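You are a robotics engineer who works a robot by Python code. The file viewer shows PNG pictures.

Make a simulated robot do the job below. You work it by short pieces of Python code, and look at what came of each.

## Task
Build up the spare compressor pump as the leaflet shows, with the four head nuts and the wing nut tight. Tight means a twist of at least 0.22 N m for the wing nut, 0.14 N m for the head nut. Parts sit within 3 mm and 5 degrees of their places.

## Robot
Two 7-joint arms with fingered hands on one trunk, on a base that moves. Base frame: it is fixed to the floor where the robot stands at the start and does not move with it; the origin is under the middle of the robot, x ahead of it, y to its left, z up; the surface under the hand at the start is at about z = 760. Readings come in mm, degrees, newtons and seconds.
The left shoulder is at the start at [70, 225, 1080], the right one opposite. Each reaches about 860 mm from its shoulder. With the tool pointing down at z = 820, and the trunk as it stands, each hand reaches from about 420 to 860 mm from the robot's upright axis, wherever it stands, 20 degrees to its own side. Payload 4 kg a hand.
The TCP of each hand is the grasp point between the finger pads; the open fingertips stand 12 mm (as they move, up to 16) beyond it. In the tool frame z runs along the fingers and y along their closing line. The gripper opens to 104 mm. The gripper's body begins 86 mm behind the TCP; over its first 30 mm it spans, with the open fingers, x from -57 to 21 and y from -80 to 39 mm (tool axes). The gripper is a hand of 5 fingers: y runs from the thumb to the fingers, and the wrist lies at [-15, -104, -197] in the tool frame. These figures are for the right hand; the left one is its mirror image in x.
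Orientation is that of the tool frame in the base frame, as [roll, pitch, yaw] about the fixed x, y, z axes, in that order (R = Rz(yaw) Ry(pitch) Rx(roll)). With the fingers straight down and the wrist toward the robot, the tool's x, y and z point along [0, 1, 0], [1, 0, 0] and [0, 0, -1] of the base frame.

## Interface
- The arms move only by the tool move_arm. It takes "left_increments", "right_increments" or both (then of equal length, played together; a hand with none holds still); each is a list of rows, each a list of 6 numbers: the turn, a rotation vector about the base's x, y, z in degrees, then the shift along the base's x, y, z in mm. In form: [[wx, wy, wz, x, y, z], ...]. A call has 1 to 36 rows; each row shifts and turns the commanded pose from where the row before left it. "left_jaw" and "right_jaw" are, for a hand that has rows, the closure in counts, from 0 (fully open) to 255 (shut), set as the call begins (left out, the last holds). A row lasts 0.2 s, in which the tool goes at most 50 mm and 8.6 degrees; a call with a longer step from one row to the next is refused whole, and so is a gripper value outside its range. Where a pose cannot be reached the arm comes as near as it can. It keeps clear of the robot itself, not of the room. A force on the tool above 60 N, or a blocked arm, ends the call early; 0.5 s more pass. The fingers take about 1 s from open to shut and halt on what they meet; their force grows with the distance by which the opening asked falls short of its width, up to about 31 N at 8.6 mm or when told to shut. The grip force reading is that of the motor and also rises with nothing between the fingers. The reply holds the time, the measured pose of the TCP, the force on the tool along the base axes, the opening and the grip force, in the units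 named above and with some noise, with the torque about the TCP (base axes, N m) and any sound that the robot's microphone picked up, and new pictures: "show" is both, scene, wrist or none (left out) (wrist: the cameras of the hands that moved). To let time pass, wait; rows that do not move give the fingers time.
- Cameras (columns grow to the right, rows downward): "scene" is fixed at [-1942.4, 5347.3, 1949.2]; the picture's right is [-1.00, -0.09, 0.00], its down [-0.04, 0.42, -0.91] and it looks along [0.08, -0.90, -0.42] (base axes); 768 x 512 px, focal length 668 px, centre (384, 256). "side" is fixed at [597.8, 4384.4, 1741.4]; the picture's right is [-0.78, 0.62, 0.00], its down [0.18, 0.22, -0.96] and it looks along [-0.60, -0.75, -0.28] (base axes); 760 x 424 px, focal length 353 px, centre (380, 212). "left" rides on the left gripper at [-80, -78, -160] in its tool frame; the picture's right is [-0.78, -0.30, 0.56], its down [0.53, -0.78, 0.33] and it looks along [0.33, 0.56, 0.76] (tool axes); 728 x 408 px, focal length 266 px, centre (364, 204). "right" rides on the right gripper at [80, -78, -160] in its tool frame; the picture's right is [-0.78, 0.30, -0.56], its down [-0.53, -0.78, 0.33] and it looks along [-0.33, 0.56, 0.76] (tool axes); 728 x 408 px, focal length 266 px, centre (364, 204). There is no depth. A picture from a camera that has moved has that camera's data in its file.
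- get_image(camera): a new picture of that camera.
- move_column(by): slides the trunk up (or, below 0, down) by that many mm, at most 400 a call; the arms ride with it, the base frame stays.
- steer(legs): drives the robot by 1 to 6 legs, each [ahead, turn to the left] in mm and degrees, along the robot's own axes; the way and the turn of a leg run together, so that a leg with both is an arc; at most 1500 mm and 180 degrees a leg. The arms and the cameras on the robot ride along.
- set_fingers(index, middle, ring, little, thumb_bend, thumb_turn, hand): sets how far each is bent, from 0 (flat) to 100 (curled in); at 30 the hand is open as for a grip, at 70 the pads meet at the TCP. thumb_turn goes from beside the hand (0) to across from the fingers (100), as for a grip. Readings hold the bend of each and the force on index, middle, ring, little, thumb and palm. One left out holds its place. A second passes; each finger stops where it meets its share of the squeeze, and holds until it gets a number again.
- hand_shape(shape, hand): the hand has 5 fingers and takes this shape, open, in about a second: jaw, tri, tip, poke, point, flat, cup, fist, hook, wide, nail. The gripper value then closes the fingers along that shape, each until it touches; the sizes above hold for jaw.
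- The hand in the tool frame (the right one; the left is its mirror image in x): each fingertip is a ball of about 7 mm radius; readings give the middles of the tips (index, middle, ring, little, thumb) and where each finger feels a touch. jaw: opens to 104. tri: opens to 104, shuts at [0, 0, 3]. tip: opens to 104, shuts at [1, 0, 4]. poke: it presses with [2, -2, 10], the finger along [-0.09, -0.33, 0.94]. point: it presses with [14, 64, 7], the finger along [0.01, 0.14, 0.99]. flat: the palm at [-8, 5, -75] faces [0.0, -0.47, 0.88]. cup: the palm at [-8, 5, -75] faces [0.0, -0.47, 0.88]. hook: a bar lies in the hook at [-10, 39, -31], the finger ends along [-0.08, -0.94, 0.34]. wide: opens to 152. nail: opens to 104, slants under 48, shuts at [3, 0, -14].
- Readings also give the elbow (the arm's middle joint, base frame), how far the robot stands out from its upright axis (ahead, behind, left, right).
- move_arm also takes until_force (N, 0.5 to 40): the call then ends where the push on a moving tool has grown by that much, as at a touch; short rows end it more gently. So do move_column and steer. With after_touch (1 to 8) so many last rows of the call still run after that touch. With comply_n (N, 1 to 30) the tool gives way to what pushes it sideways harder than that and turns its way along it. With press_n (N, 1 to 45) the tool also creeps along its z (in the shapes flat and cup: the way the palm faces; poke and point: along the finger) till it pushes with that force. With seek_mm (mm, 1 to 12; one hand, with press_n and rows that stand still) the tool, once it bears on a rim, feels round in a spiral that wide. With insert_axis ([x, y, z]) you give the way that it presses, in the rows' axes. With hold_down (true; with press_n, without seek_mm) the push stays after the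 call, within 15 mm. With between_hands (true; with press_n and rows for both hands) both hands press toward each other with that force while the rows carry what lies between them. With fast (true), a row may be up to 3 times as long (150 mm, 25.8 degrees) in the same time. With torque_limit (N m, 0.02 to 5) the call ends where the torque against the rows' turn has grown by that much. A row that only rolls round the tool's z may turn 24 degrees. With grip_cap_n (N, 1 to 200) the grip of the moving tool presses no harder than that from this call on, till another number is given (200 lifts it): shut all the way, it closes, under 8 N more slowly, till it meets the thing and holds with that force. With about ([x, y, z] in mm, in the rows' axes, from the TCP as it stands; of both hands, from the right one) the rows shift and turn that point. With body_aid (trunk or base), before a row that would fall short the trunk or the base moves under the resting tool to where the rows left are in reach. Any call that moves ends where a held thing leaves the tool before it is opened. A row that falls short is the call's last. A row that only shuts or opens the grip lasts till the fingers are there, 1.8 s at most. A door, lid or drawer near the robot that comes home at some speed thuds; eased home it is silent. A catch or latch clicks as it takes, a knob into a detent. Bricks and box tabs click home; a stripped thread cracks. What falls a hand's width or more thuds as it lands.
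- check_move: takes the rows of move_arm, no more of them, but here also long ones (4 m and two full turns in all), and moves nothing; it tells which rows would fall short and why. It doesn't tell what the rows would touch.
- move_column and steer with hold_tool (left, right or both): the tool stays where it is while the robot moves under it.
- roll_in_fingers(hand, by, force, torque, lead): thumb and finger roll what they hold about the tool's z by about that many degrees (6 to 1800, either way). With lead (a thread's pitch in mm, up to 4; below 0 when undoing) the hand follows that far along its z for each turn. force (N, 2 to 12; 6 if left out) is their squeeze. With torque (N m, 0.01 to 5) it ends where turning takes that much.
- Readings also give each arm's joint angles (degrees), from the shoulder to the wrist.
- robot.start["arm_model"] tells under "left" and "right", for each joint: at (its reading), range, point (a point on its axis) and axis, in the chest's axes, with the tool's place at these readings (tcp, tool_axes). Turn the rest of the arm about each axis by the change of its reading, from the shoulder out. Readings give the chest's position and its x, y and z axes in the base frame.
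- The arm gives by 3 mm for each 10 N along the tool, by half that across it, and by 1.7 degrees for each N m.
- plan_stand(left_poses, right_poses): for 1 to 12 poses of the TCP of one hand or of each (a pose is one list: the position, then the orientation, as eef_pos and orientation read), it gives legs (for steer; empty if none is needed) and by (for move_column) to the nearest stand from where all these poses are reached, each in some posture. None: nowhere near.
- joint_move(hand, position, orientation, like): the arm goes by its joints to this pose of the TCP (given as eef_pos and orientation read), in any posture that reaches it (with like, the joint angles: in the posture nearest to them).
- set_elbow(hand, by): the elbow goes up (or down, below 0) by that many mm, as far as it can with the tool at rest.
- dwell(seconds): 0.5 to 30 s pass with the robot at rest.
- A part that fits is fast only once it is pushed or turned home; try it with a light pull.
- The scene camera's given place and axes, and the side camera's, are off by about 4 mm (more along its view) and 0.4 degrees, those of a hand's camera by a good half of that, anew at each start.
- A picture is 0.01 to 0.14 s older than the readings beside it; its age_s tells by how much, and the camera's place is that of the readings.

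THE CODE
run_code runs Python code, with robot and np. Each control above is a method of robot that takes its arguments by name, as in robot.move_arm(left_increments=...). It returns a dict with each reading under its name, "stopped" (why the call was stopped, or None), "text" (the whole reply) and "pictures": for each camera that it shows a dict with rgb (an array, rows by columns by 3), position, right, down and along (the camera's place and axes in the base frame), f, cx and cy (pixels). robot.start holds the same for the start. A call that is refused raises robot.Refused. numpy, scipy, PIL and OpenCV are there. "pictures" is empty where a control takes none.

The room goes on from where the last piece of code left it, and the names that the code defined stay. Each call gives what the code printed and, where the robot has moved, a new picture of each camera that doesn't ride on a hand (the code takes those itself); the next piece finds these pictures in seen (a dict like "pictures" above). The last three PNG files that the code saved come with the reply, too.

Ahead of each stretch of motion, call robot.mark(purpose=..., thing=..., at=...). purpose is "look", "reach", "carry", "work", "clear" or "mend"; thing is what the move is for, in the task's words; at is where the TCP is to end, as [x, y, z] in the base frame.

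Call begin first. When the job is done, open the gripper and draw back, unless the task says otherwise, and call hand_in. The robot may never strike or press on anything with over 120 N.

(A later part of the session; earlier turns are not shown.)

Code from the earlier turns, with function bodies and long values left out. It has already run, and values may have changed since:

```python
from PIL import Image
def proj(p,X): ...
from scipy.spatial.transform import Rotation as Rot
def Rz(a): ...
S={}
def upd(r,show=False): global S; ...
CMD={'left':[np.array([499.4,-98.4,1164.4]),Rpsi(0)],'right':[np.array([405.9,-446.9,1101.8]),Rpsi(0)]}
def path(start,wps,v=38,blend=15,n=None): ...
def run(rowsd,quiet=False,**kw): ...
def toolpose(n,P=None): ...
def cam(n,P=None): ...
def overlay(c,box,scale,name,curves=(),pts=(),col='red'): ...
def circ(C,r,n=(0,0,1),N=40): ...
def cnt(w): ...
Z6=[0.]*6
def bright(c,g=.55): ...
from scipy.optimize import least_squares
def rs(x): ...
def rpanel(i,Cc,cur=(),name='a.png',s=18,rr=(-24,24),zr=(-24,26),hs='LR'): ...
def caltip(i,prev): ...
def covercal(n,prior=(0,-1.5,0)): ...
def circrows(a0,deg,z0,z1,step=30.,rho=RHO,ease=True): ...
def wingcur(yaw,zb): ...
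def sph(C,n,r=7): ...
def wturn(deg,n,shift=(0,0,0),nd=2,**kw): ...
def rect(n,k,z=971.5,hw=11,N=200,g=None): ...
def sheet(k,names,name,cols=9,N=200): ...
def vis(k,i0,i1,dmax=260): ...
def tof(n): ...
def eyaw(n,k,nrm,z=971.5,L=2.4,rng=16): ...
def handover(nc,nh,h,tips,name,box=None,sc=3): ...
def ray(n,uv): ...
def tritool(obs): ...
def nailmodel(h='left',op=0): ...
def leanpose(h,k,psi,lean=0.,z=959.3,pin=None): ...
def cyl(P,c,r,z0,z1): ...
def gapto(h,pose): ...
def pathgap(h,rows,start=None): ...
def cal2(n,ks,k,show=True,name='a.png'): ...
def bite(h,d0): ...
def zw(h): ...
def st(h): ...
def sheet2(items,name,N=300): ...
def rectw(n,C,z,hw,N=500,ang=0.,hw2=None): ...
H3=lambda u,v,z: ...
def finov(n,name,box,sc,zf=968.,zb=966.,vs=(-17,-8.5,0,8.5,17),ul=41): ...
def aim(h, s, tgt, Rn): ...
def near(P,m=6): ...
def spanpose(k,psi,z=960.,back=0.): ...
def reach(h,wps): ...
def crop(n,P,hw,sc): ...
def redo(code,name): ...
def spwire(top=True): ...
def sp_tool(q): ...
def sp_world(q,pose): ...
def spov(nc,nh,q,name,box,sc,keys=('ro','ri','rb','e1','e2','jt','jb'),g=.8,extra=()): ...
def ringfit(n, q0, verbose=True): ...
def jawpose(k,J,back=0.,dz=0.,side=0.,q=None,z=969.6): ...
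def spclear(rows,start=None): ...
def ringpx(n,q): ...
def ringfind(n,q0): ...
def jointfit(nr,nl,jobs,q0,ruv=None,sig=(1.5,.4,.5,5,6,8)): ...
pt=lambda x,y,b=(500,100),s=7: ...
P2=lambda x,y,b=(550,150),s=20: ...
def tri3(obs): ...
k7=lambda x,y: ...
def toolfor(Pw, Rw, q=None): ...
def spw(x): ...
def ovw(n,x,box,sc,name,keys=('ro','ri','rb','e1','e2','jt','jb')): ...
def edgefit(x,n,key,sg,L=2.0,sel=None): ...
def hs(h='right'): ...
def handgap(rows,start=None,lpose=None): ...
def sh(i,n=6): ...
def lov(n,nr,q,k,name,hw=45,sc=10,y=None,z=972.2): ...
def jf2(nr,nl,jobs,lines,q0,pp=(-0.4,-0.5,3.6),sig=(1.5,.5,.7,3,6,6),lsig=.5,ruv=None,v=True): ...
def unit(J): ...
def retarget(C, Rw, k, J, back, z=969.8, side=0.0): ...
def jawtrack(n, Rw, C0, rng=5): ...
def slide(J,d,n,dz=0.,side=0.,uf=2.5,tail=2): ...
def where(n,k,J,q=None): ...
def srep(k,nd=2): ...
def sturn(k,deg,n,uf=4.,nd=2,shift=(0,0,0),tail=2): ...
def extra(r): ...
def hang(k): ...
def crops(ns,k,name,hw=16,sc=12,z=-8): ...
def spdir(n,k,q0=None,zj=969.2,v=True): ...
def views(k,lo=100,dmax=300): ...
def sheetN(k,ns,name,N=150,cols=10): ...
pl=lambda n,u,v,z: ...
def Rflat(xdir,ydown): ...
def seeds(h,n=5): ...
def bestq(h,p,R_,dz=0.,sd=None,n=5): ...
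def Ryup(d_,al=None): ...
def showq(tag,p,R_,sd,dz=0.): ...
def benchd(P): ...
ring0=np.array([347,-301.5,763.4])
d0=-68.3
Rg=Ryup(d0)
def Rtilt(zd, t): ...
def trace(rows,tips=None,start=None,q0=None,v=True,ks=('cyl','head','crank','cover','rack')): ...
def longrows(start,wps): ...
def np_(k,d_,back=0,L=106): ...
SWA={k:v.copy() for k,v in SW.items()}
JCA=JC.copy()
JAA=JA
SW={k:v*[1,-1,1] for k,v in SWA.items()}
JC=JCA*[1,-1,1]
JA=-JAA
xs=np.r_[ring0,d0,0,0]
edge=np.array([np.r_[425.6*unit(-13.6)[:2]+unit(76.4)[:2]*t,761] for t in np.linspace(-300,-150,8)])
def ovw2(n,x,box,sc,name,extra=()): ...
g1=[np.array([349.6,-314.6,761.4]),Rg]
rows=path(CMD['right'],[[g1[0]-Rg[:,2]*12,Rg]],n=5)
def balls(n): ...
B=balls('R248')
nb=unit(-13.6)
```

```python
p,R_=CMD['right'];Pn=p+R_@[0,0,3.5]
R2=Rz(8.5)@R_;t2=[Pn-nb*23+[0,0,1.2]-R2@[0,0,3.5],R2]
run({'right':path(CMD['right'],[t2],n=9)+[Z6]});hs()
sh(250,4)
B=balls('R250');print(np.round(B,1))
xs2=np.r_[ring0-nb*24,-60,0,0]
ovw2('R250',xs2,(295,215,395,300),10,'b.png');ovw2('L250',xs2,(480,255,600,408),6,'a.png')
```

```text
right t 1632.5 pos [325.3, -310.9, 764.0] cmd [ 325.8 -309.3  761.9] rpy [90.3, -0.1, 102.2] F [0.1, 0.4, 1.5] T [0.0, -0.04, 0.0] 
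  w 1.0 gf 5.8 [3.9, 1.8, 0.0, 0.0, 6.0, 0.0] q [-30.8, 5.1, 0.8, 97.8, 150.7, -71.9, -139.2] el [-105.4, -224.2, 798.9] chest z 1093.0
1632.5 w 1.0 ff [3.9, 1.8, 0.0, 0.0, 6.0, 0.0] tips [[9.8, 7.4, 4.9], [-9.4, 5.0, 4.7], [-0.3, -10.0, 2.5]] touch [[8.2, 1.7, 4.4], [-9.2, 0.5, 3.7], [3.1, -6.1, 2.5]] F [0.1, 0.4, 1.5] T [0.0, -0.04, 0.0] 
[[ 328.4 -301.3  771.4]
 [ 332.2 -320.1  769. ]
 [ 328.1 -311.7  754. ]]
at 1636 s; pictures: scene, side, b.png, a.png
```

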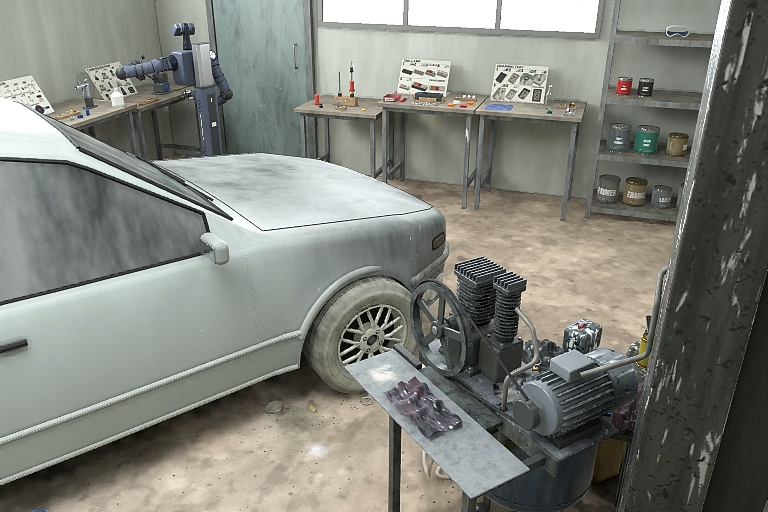

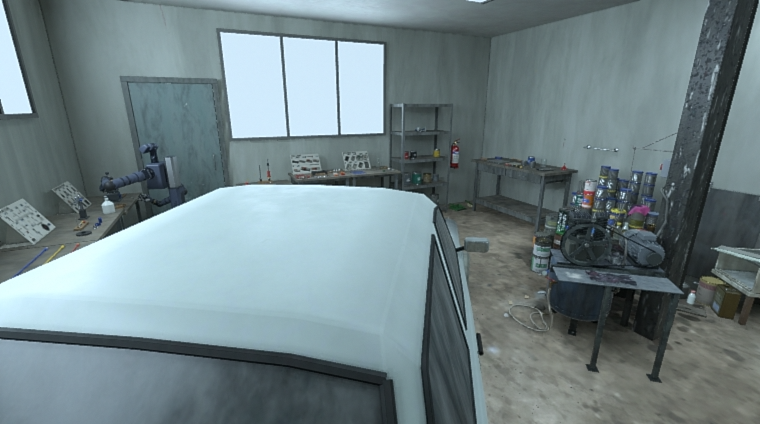

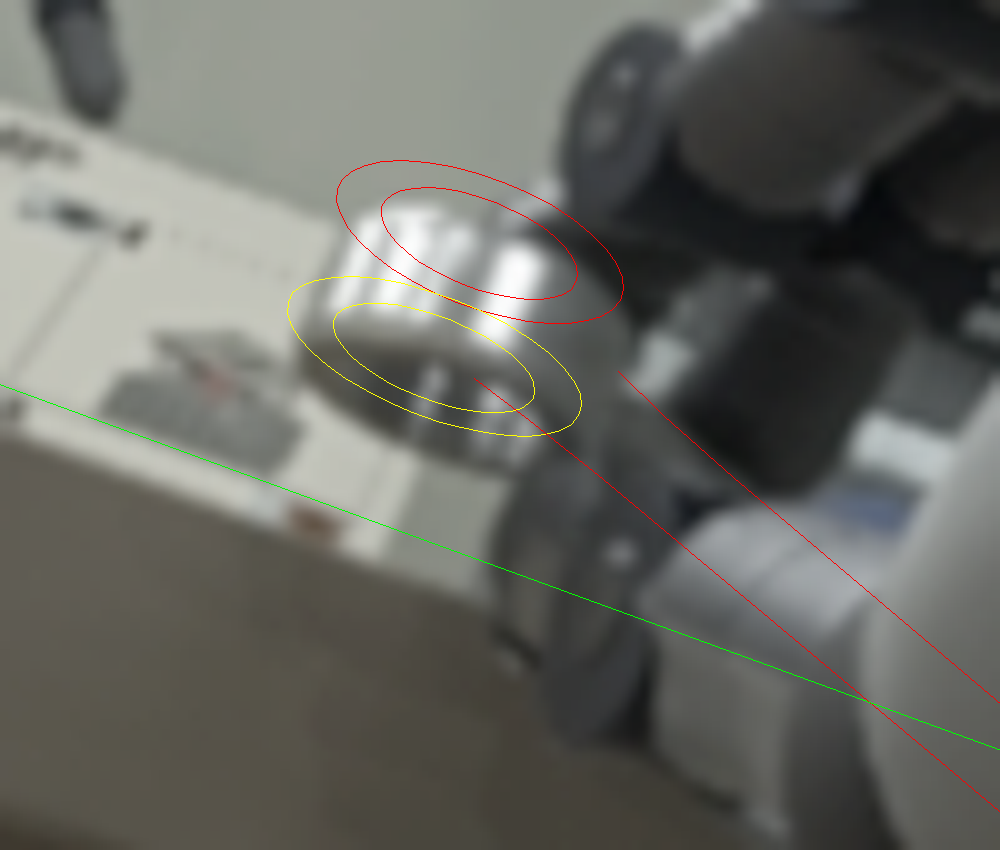

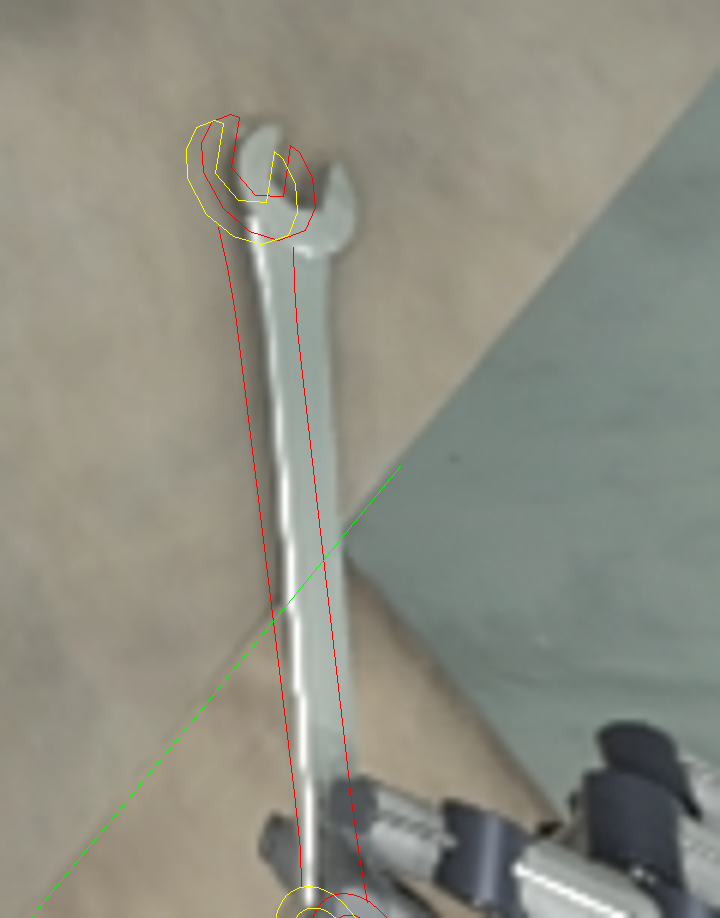

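```python
def fitw(x0,items,prior=None):
    def f(x):
        o,Rw=spw(x);L=[(proj(cam(n),o+Rw@np.array(P))-uv)/sg for n,P,uv,sg in items]
        return np.r_[np.concatenate(L),(x-x0)/[5,5,3,10,5,2],prior(x) if prior else []]
    s=least_squares(f,x0);print(np.round(s.x,1),np.round(s.fun,1));return s.x
def onedge(x):
    o,Rw=spw(x);s_=(425.6-o@nb)/(Rw[:,0]@nb);return [((o+Rw[:,0]*s_)[2]-763.3)/.5]
o,Rw=spw(xs2);jv=proj(cam('L250'),o+Rw@SW['jt'][2])+np.array([41,12])/6
rv=proj(cam('R250'),o+Rw@[0,0,-4.5])+np.array([5,35-12])/10
xs3=fitw(xs2,[('L250',SW['jt'][2],jv,.5),('R250',[0,0,-4.5],rv,.7),('L250',[12,0,2.3],np.array([480,255])+np.array([335,890])/6,1.5)],onedge)
o,Rw=spw(xs3);print('crossing s',(425.6-o@nb)/(Rw[:,0]@nb),'COM inside',(o+Rw[:,0]*79)@nb-425.6)
ovw2('L250',xs3,(480,255,600,408),6,'a.png')
```

```text
[ 322.4 -296.2  761.6  -63.1    1.4   -0.3] [ 0.1 -0.4 -0.4 -0.2  1.2 -0.3 -0.3 -0.1 -0.6 -0.3  0.3 -0.1 -0.3]
crossing s 65.66050064877967 COM inside 8.653998524006454
at 1636 s; pictures: a.png
```

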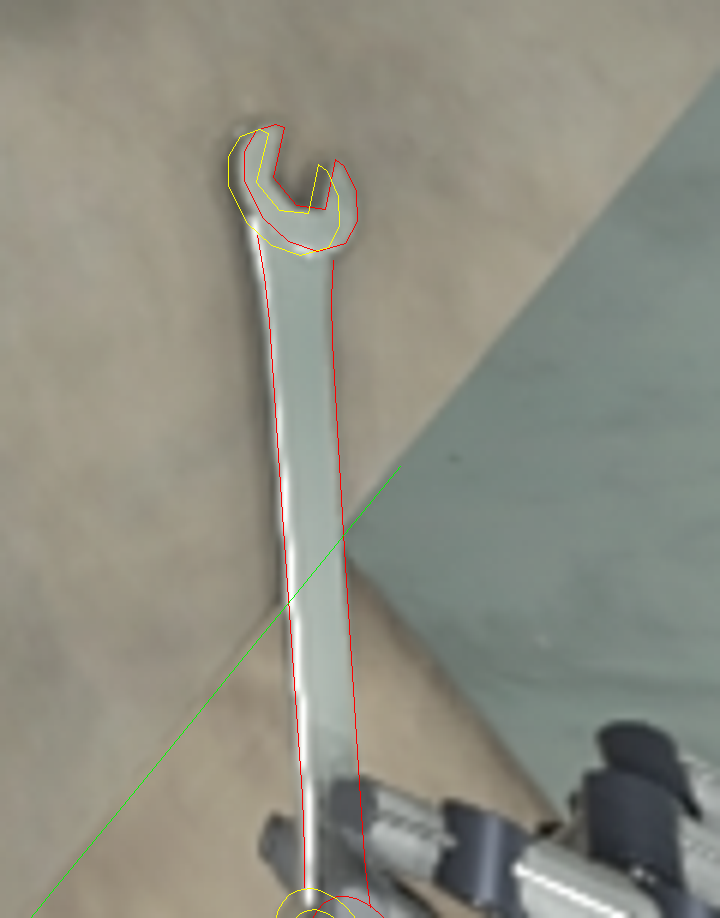

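```python
d1=-63.1;ring1=np.array([322.4,-296.2,763.3]);Rg2=Ryup(d1)
cofs=np.array([.8,2.8,0]);g2=[ring1+unit(d1)*46-Rg2@[0,0,3.6]+cofs,Rg2];g2[0][2]=762.8
run({'right':[[0,0,0,0,0,.5],[0,0,0,0,0,.4],Z6]},quiet=True,right_jaw=cnt(17),grip_cap_n=200);hs()
run({'right':path(CMD['right'],[g2],n=7)+[Z6]},until_force=3);hs()
sh(251,6)
B=balls('R251');print(np.round(B,1),'s,v',np.round([[(b-ring1)@unit(d1),(b-ring1)@unit(d1+90)] for b in B],1))
xs3=np.r_[ring1,d1,0,0]
ovw2('R251',xs3,(260,190,400,300),8,'b.png');ovw2('L251',xs3,(480,255,600,408),6,'a.png')
```

```text
1639.2 w 18.2 ff [0.1, 0.1, 0.0, 0.0, 0.0, 0.1] tips [[8.8, 15.9, 4.2], [-7.8, 14.9, 4.5], [0.1, -16.4, 3.8]] touch None F [0.0, 0.1, 0.0] T [0.01, -0.01, 0.01] 
right t 1641.5 pos [339.6, -336.0, 764.6] cmd [ 340.5 -335.   762.8] rpy [90.0, 0.0, 99.4] F [0.4, 0.1, 0.1] T [-0.02, -0.03, -0.01] 
  w 18.2 gf 0.2 [0.1, 0.1, 0.1, 0.0, 0.1, 0.0] q [-27.9, 5.0, 2.2, 96.3, 151.9, -70.0, -139.4] el [-88.1, -232.8, 791.3] chest z 1092.9
1641.5 w 18.2 ff [0.1, 0.1, 0.1, 0.0, 0.1, 0.0] tips [[8.8, 15.9, 4.2], [-7.8, 14.9, 4.5], [0.1, -16.4, 3.8]] touch None F [0.4, 0.1, 0.1] T [-0.02, -0.03, -0.01] 
[[ 343.3 -326.8  780.3]
 [ 346.3 -343.1  779.3]
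 [ 344.3 -335.4  748. ]] s,v [[36.7  4.8]
 [52.6  0.1]
 [44.9  1.8]]
at 1646 s; pictures: scene, side, b.png, a.png
```

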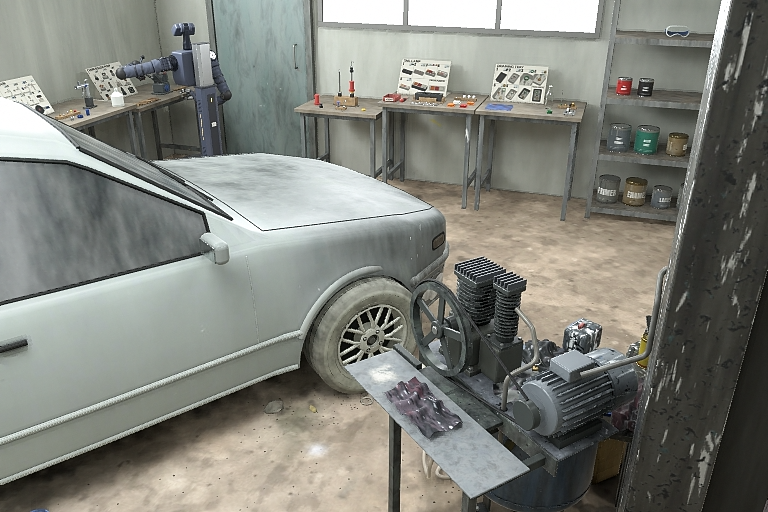

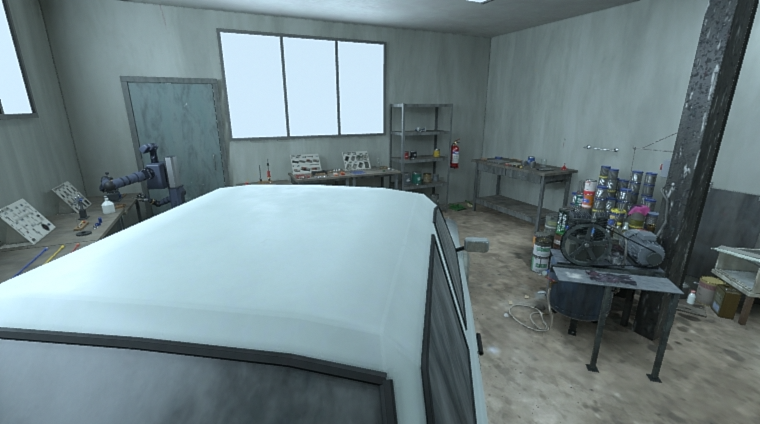

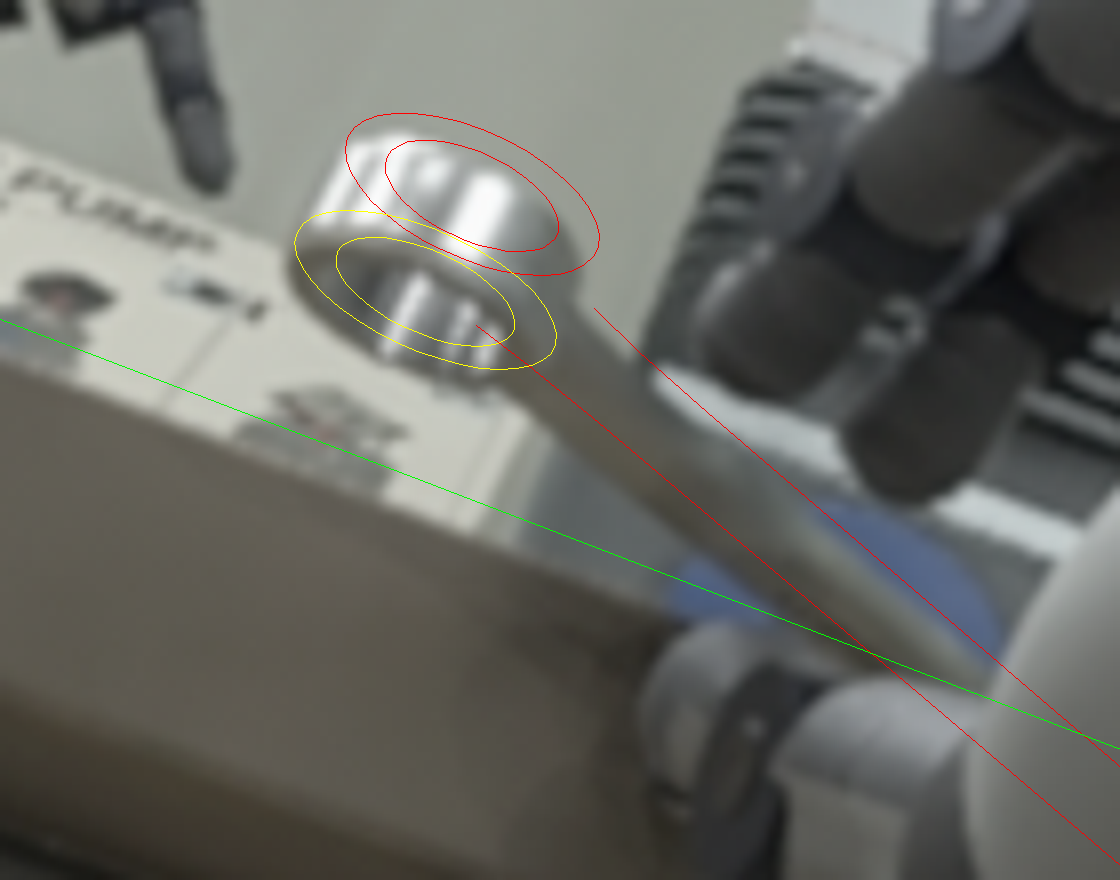

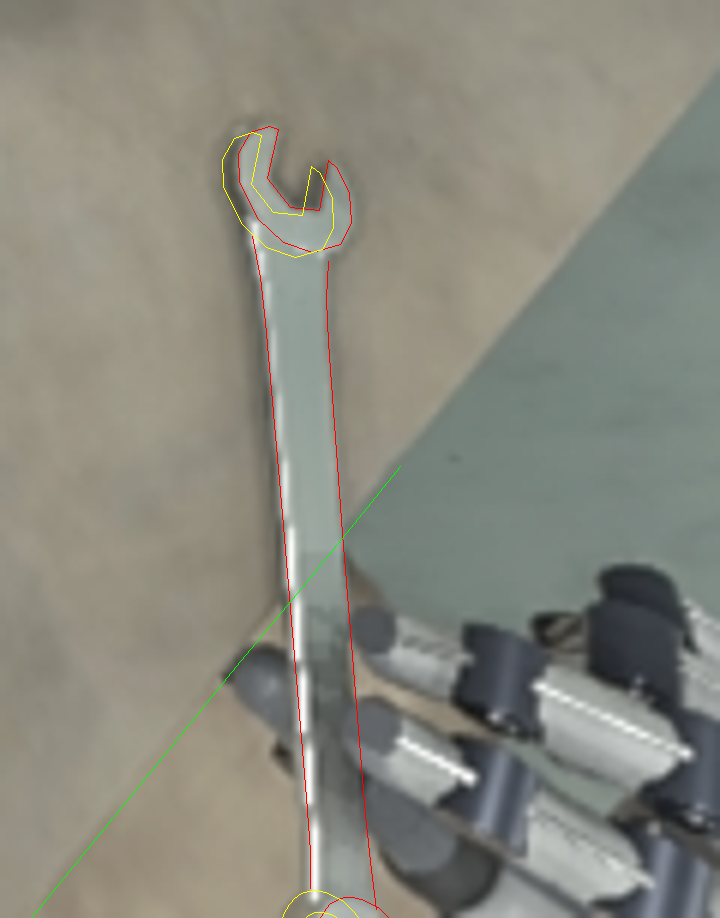

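```python
def ballc(n,B,r=7):
    c=cam(n);out=[]
    for b in B:
        d=b-c['position'];d/=np.linalg.norm(d);out.append((circ(b,r,d),'cyan'))
    return out
ovw2('L251',xs3,(505,345,585,400),12,'a.png',ballc('L251',B));ovw2('R251',xs3,(280,195,400,300),8,'b.png',ballc('R251',B))
```

```text
at 1646 s; pictures: a.png, b.png
```

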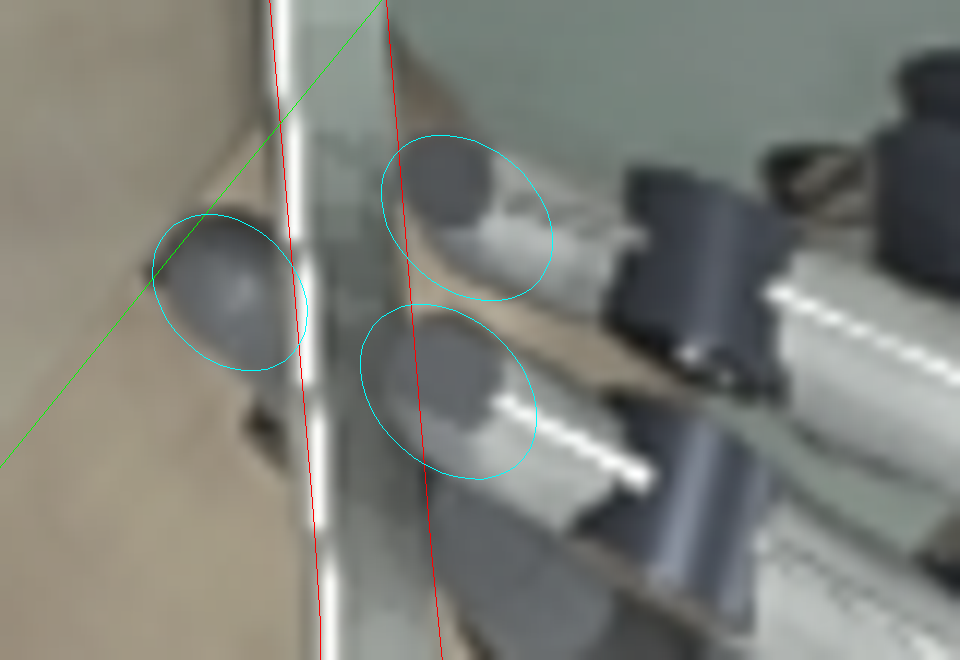

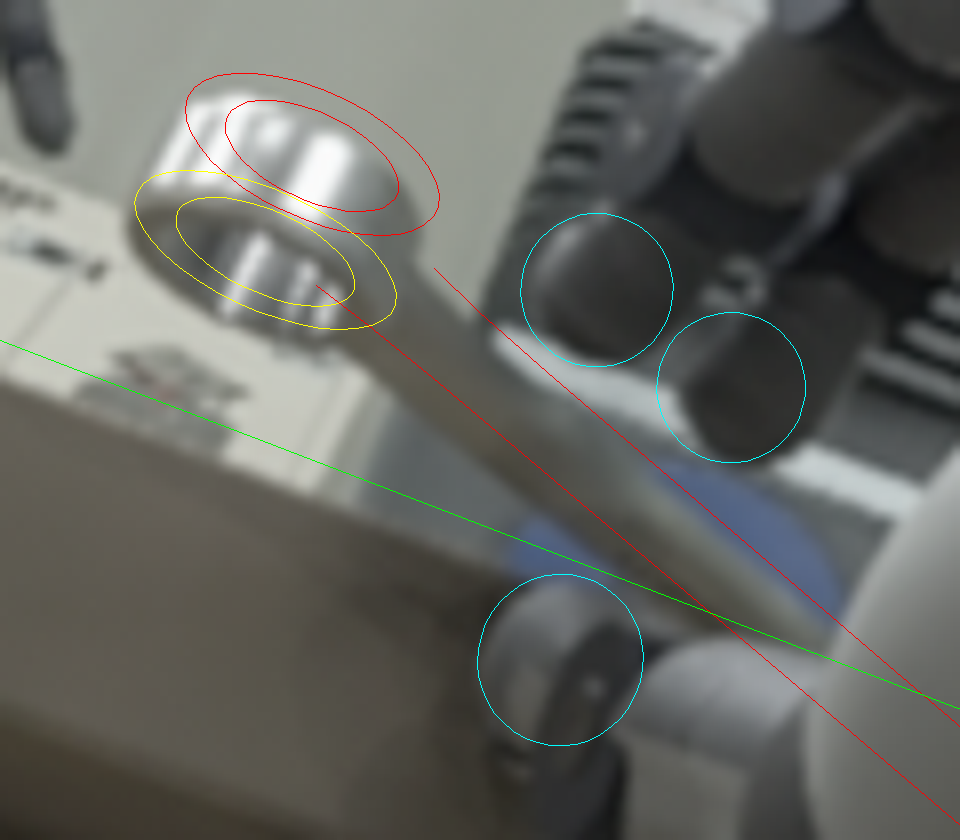

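```python
e_=-unit(d1+90)*2.6+unit(d1)*1.5+[0,0,-.8]
run({'right':[[0,0,0,*map(float,e_/2)]]*2+[Z6]},quiet=True)
run({'right':[Z6]*5},quiet=True,right_jaw=255,grip_cap_n=7);hs()
run({'right':[Z6]*3},quiet=True,right_jaw=255,grip_cap_n=20);hs()
sh(252,6)
B=balls('R252');print(np.round(B,1),'s,v',np.round([[(b-ring1)@unit(d1),(b-ring1)@unit(d1+90)] for b in B],1))
ovw2('R252',xs3,(260,190,400,300),8,'b.png');ovw2('L252',xs3,(480,255,600,408),6,'a.png')
```

```text
1650.8 w 2.3 ff [2.6, 3.5, 0.1, 0.1, 6.4, 0.1] tips [[8.1, 6.3, 2.3], [-8.5, 6.1, 4.2], [-0.4, -9.0, 3.5]] touch [[8.3, 0.5, 3.8], [-8.7, 1.0, 4.2], [0.0, -3.5, 3.2]] F [-0.22, -0.18, 0.25] T [0.02, 0.0, -0.04] 
1651.8 w 0.0 ff [7.2, 10.6, 0.0, 0.0, 17.9, 0.1] tips [[8.1, 6.3, 2.3], [-6.9, 5.1, 3.8], [-0.5, -8.2, 3.9]] touch [[7.6, 0.4, 2.4], [-7.1, 1.3, 4.4], [-0.4, -2.6, 2.4]] F [0.04, 0.13, -0.24] T [0.02, -0.01, -0.02] 
[[ 339.8 -330.1  769.3]
 [ 343.7 -344.6  768.1]
 [ 342.8 -338.3  754.8]] s,v [[38.1  0.2]
 [52.8 -2.9]
 [46.8 -0.9]]
at 1656 s; pictures: scene, side, b.png, a.png
```

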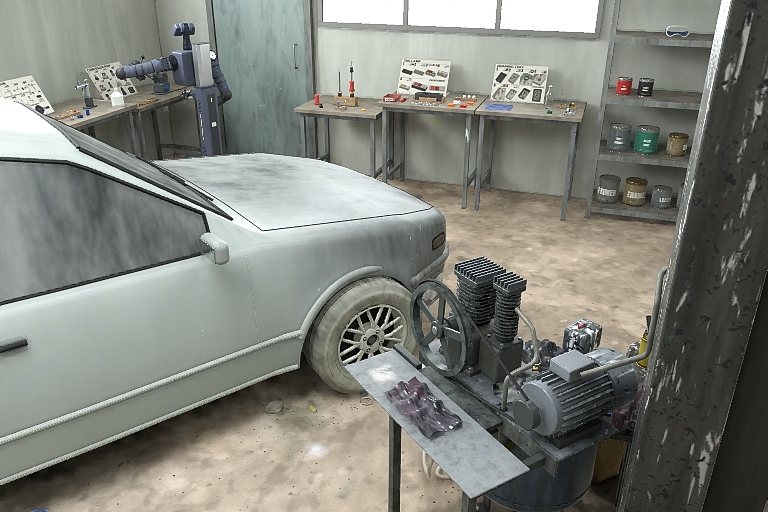

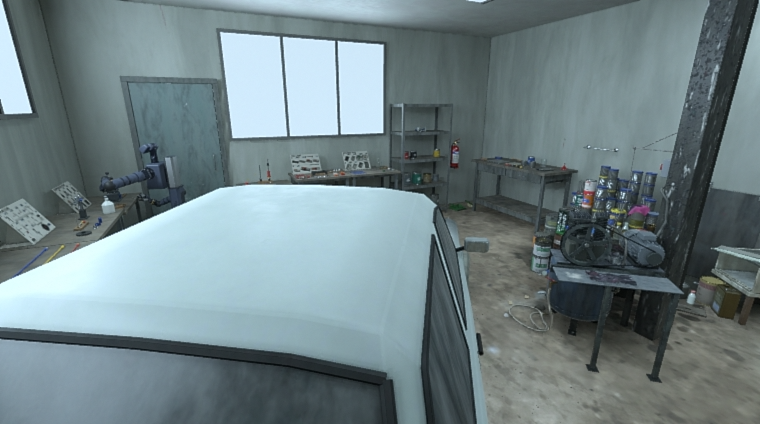

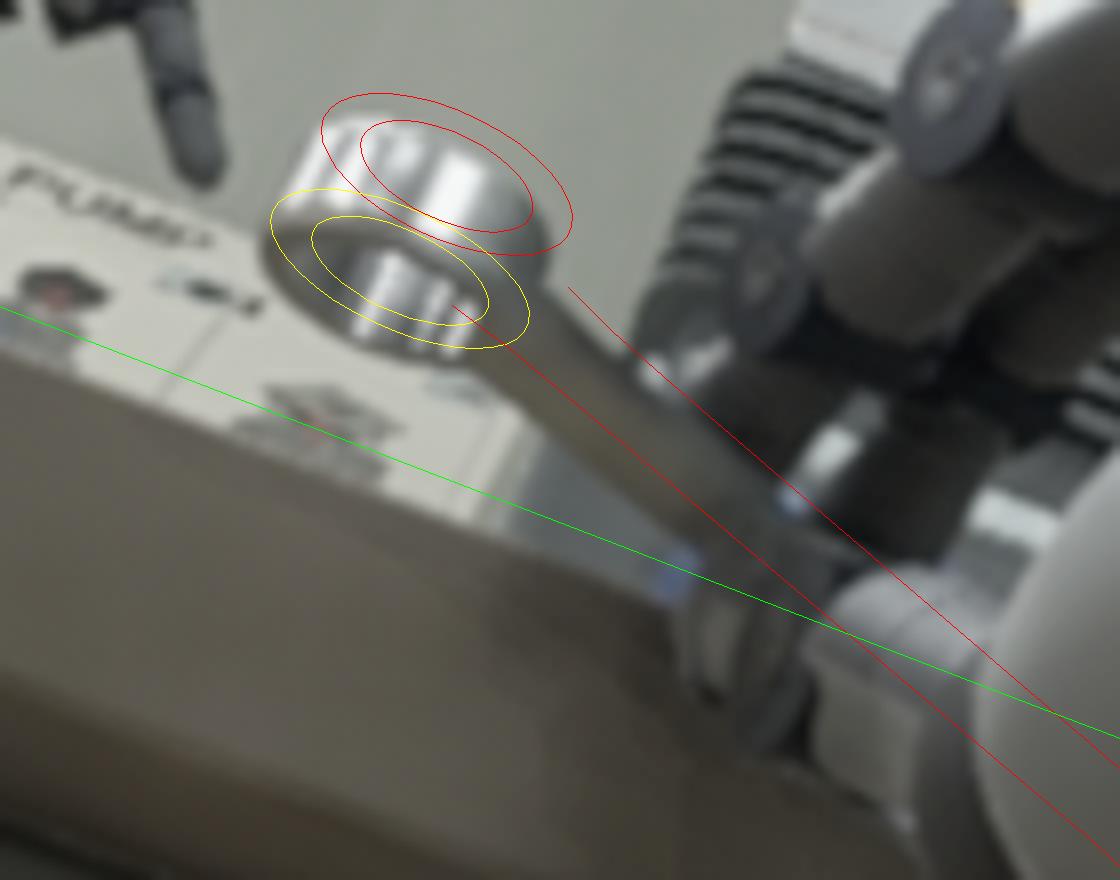

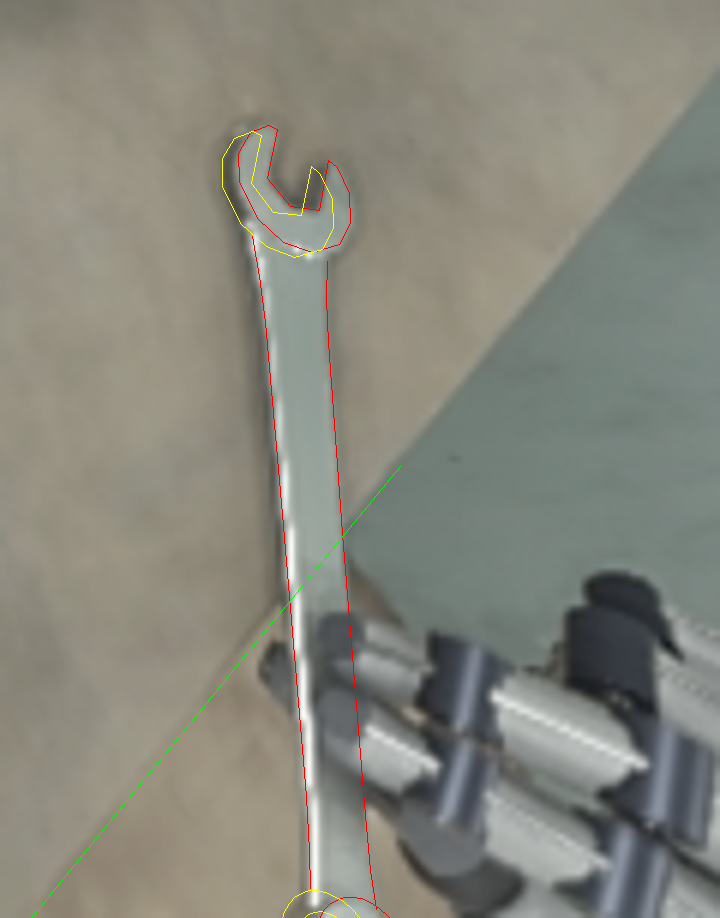

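```python
robot.mark(purpose='carry',thing='spanner',at=[float(v) for v in CMD['right'][0]+[0,0,30]])
run({'right':[[0,0,0,0,0,z] for z in (2,4,6,7,7,4)]+[Z6]},quiet=True);hs()
sh(253,6)
# in-hand frame for the flat grip: spanner x along -tool x turned AL toward +z, spanner z along tool y
PIN=np.array([46.8,0,0]);R0S=Rg2.T@Rz(d1);Q=np.array([-.3,-1.3,3.9,0,0,0.])
def sp_tool(q):
    Rq=R0S@Rot.from_euler('ZYX',[q[5],q[4],q[3]],degrees=True).as_matrix();return np.array(q[:3])-Rq@PIN,Rq   # roll, pitch (jaw down +), yaw in the spanner's own axes
KEYS=('ro','ri','rb','rib','e1','e2','jt','jb')
spov('R253','R253',Q,'b.png',(260,190,400,300),8,keys=KEYS);spov('L253','R253',Q,'a.png',(500,255,620,408),6)
```

```text
1658.5 w 0.2 ff [9.3, 9.1, 0.0, 0.0, 19.5, 0.0] tips [[8.7, 6.8, 4.8], [-8.2, 5.2, 2.8], [1.0, -6.8, 1.5]] touch [[9.6, 3.2, 4.5], [-7.1, -0.2, 2.6], [1.6, -3.6, 2.8]] F [0.5, -0.9, -1.2] T [0.03, 0.03, 0.0]
at 1663 s; pictures: scene, side, b.png, a.png
```

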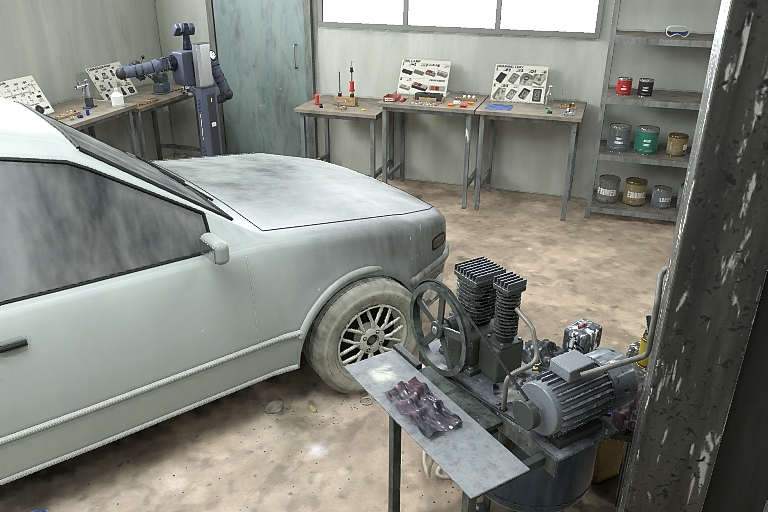

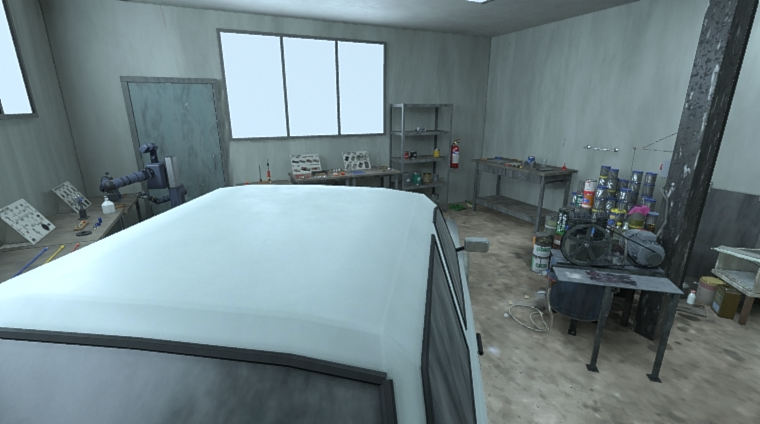

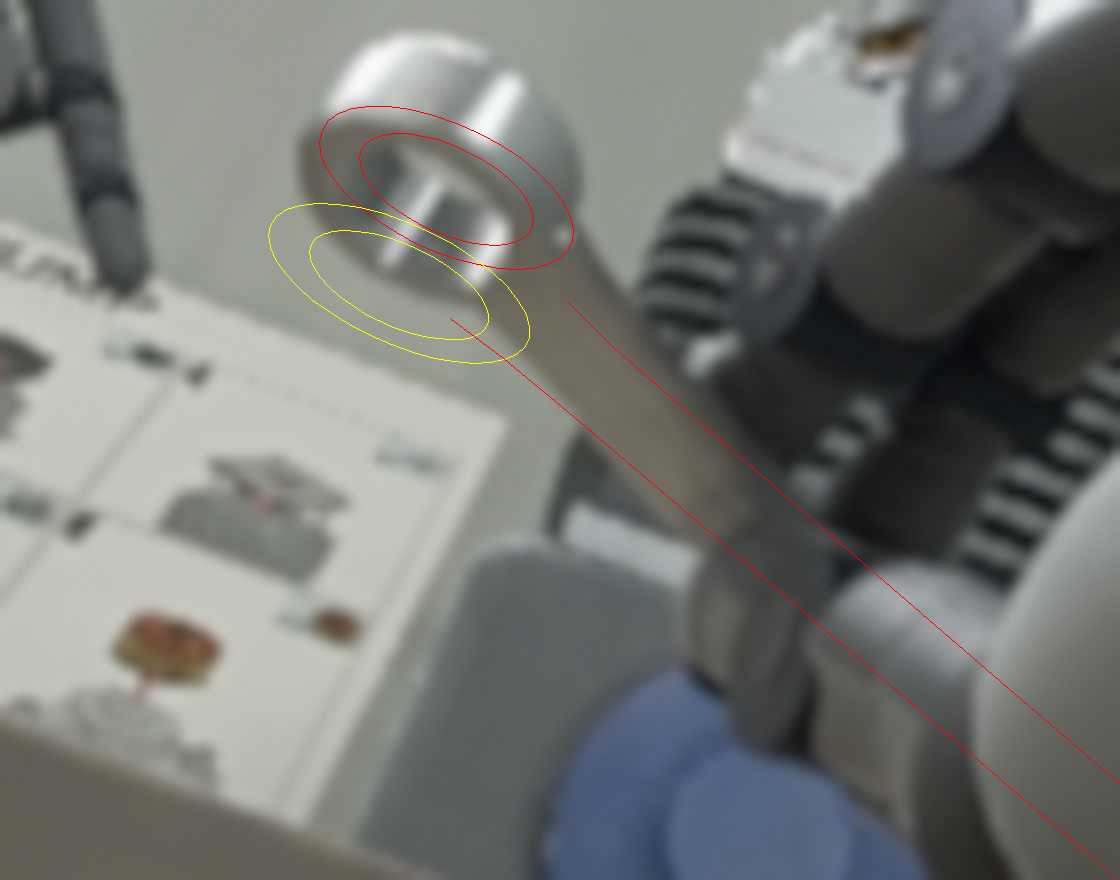

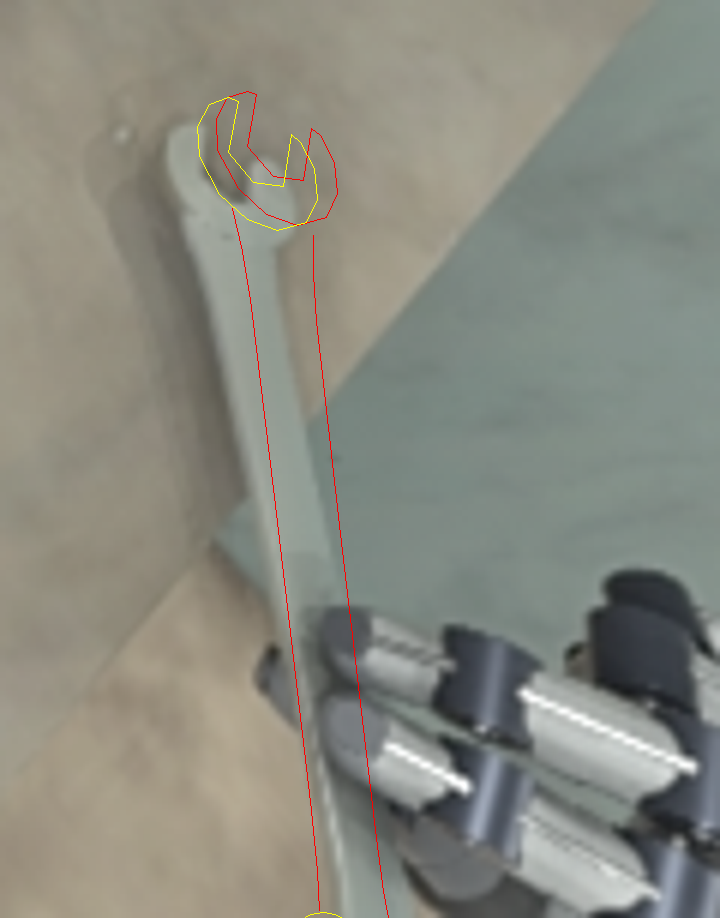

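```python
upd(robot.dwell(seconds=2));hs()
sh(254,6)
def ringpts(n,q,key,r,sg,L,zs):
    c=cam(n);G=c['rgb'].astype(float).mean(2);o,Rw=sp_world(q,toolpose(n));out=[]
    return out
qt=Q+[0,0,0,-6,10.5,0]
spov('R254','R254',qt,'b.png',(280,185,380,275),11,keys=KEYS);spov('L254','R254',qt,'a.png',(515,260,595,408),7)
d_=cam('R254')['rgb'].astype(int)-cam('R253')['rgb'].astype(int);Image.fromarray(np.clip(128+3*d_,0,255).astype(np.uint8)).crop((260,170,400,300)).resize((840,780),Image.BICUBIC).save('c.png')
```

```text
1667.2 w 0.6 ff [8.0, 8.7, 0.0, 0.0, 17.5, 0.1] tips [[9.4, 5.7, 4.0], [-8.3, 3.8, 2.6], [0.4, -7.5, 2.5]] touch [[8.7, 1.6, 3.3], [-7.0, 0.4, 2.7], [-0.4, -2.5, 3.1]] F [0.07, -0.03, -0.59] T [0.03, 0.06, -0.02]
at 1672 s; pictures: scene, side, b.png, a.png, c.png
```

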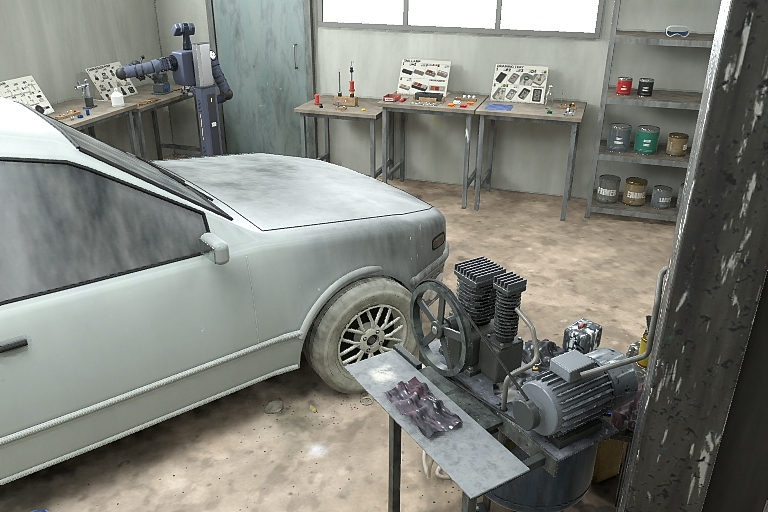

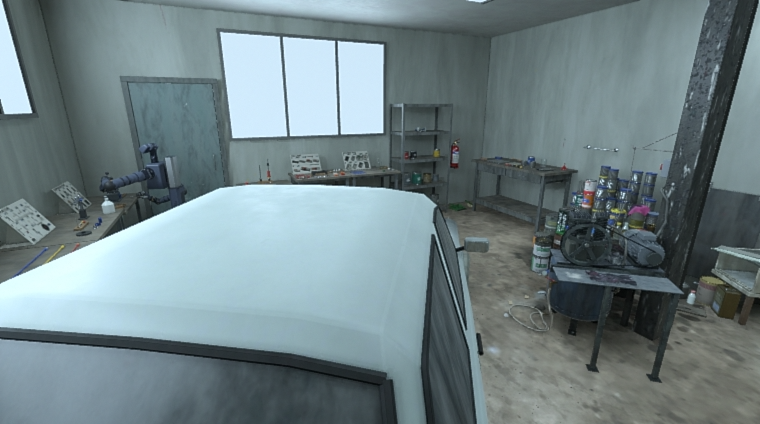

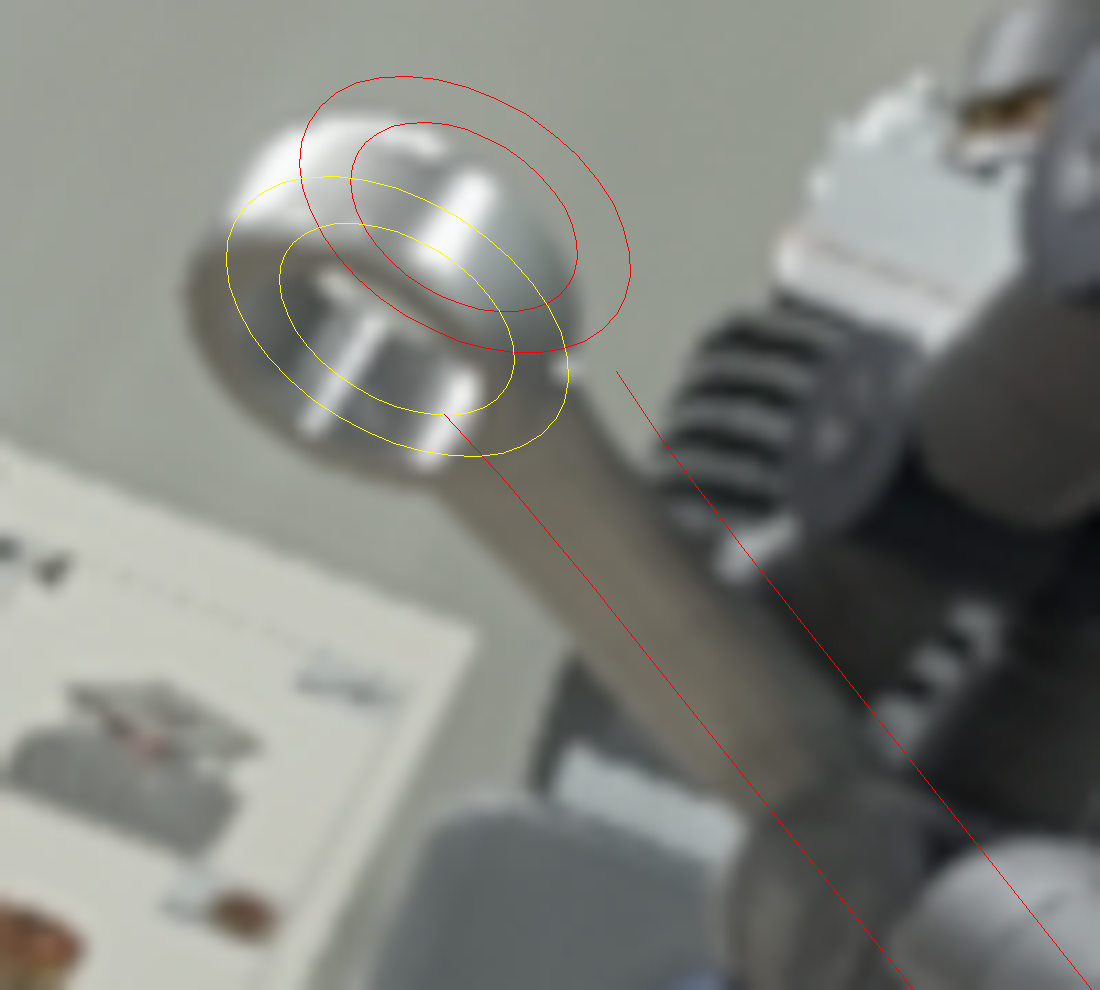

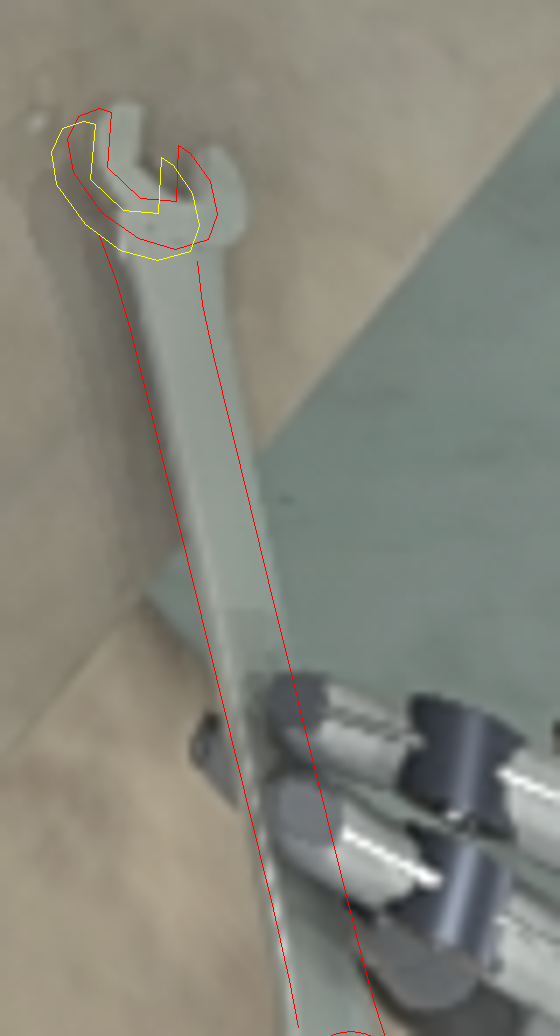

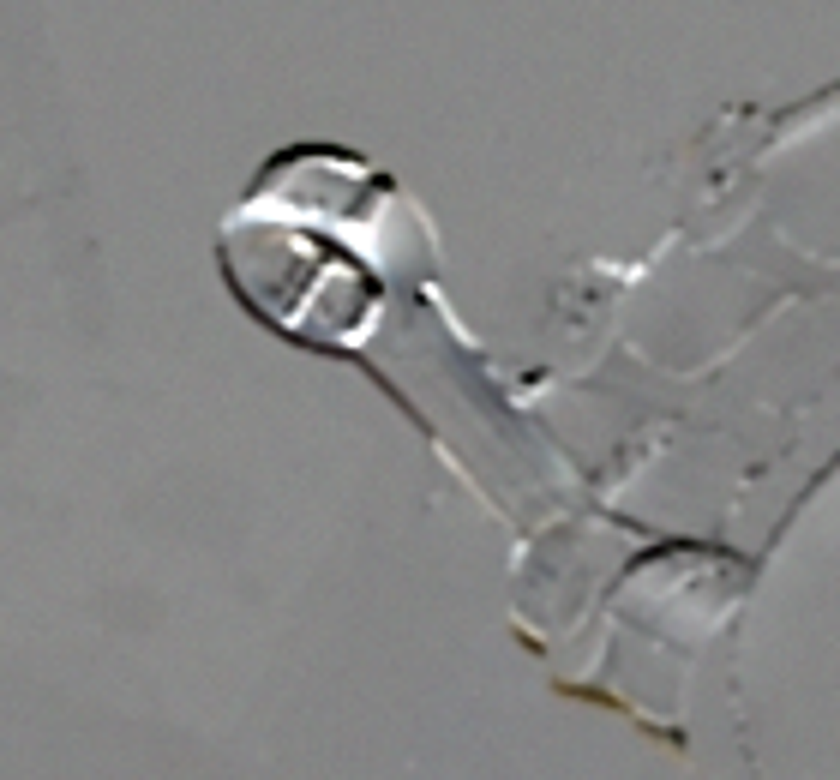

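```python
import cv2
def track(n=8,dt=.5,box=(285,185,345,240)):
    ref=None
    for i in range(n):
        upd(robot.dwell(seconds=dt));im=robot.get_image(camera='right')['pictures']['right']['rgb'].astype(np.float32).mean(2)
        im=cv2.GaussianBlur(im,(0,0),.8)
        if ref is None: ref=im[box[1]+6:box[3]-6,box[0]+6:box[2]-12].copy()
        r_=cv2.matchTemplate(cv2.resize(im[box[1]-6:box[3]+6,box[0]-6:box[2]+6],None,fx=4,fy=4),cv2.resize(ref,None,fx=4,fy=4),cv2.TM_CCOEFF_NORMED);j=np.unravel_index(r_.argmax(),r_.shape)
        t=S['right_fingertips'];print(S['time'],'shift',(j[1]/4-12,j[0]/4-12),'%.2f'%r_.max(),S['right_finger forces'],t[0],t[1],t[4],S['right_grip_force'])
track(8)
```

```text
1674.1 shift (np.float64(0.0), np.float64(0.0)) 1.00 [7.9, 8.7, 0.0, 0.1, 17.5, 0.0] [9.4, 5.7, 4.0] [-8.3, 3.8, 2.6] [0.4, -7.5, 2.5] 20.3
1675.2 shift (np.float64(0.0), np.float64(0.0)) 1.00 [7.9, 8.7, 0.0, 0.0, 17.5, 0.1] [9.4, 5.7, 4.0] [-8.3, 3.8, 2.6] [0.4, -7.5, 2.5] 19.8
1676.3 shift (np.float64(-0.5), np.float64(2.25)) 0.98 [8.1, 8.7, 0.1, 0.1, 17.4, 0.1] [8.0, 5.5, 4.5] [-8.0, 5.4, 3.4] [-0.7, -8.4, 1.9] 20.1
1677.4 shift (np.float64(-0.5), np.float64(2.25)) 0.98 [7.9, 8.7, 0.0, 0.1, 17.5, 0.0] [8.0, 5.5, 4.5] [-8.0, 5.4, 3.4] [-0.7, -8.4, 1.9] 20.2
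1678.4 shift (np.float64(-0.5), np.float64(2.25)) 0.98 [8.0, 8.7, 0.0, 0.0, 17.5, 0.0] [8.0, 5.5, 4.5] [-8.0, 5.4, 3.4] [-0.7, -8.4, 1.9] 20.1
1679.6 shift (np.float64(-0.5), np.float64(2.25)) 0.98 [7.9, 8.7, 0.1, 0.1, 17.4, 0.0] [8.0, 5.5, 4.5] [-8.0, 5.4, 3.4] [-0.7, -8.4, 1.9] 19.9
1680.7 shift (np.float64(-0.25), np.float64(2.0)) 0.98 [7.9, 8.6, 0.0, 0.0, 17.4, 0.0] [8.0, 5.5, 4.5] [-8.0, 5.4, 3.4] [-0.7, -8.4, 1.9] 20.1
1681.8 shift (np.float64(-0.25), np.float64(2.0)) 0.98 [8.2, 8.5, 0.1, 0.0, 17.4, 0.0] [8.0, 5.5, 4.5] [-8.0, 5.4, 3.4] [-0.7, -8.4, 1.9] 19.9
at 1682 s; pictures: scene, side
```

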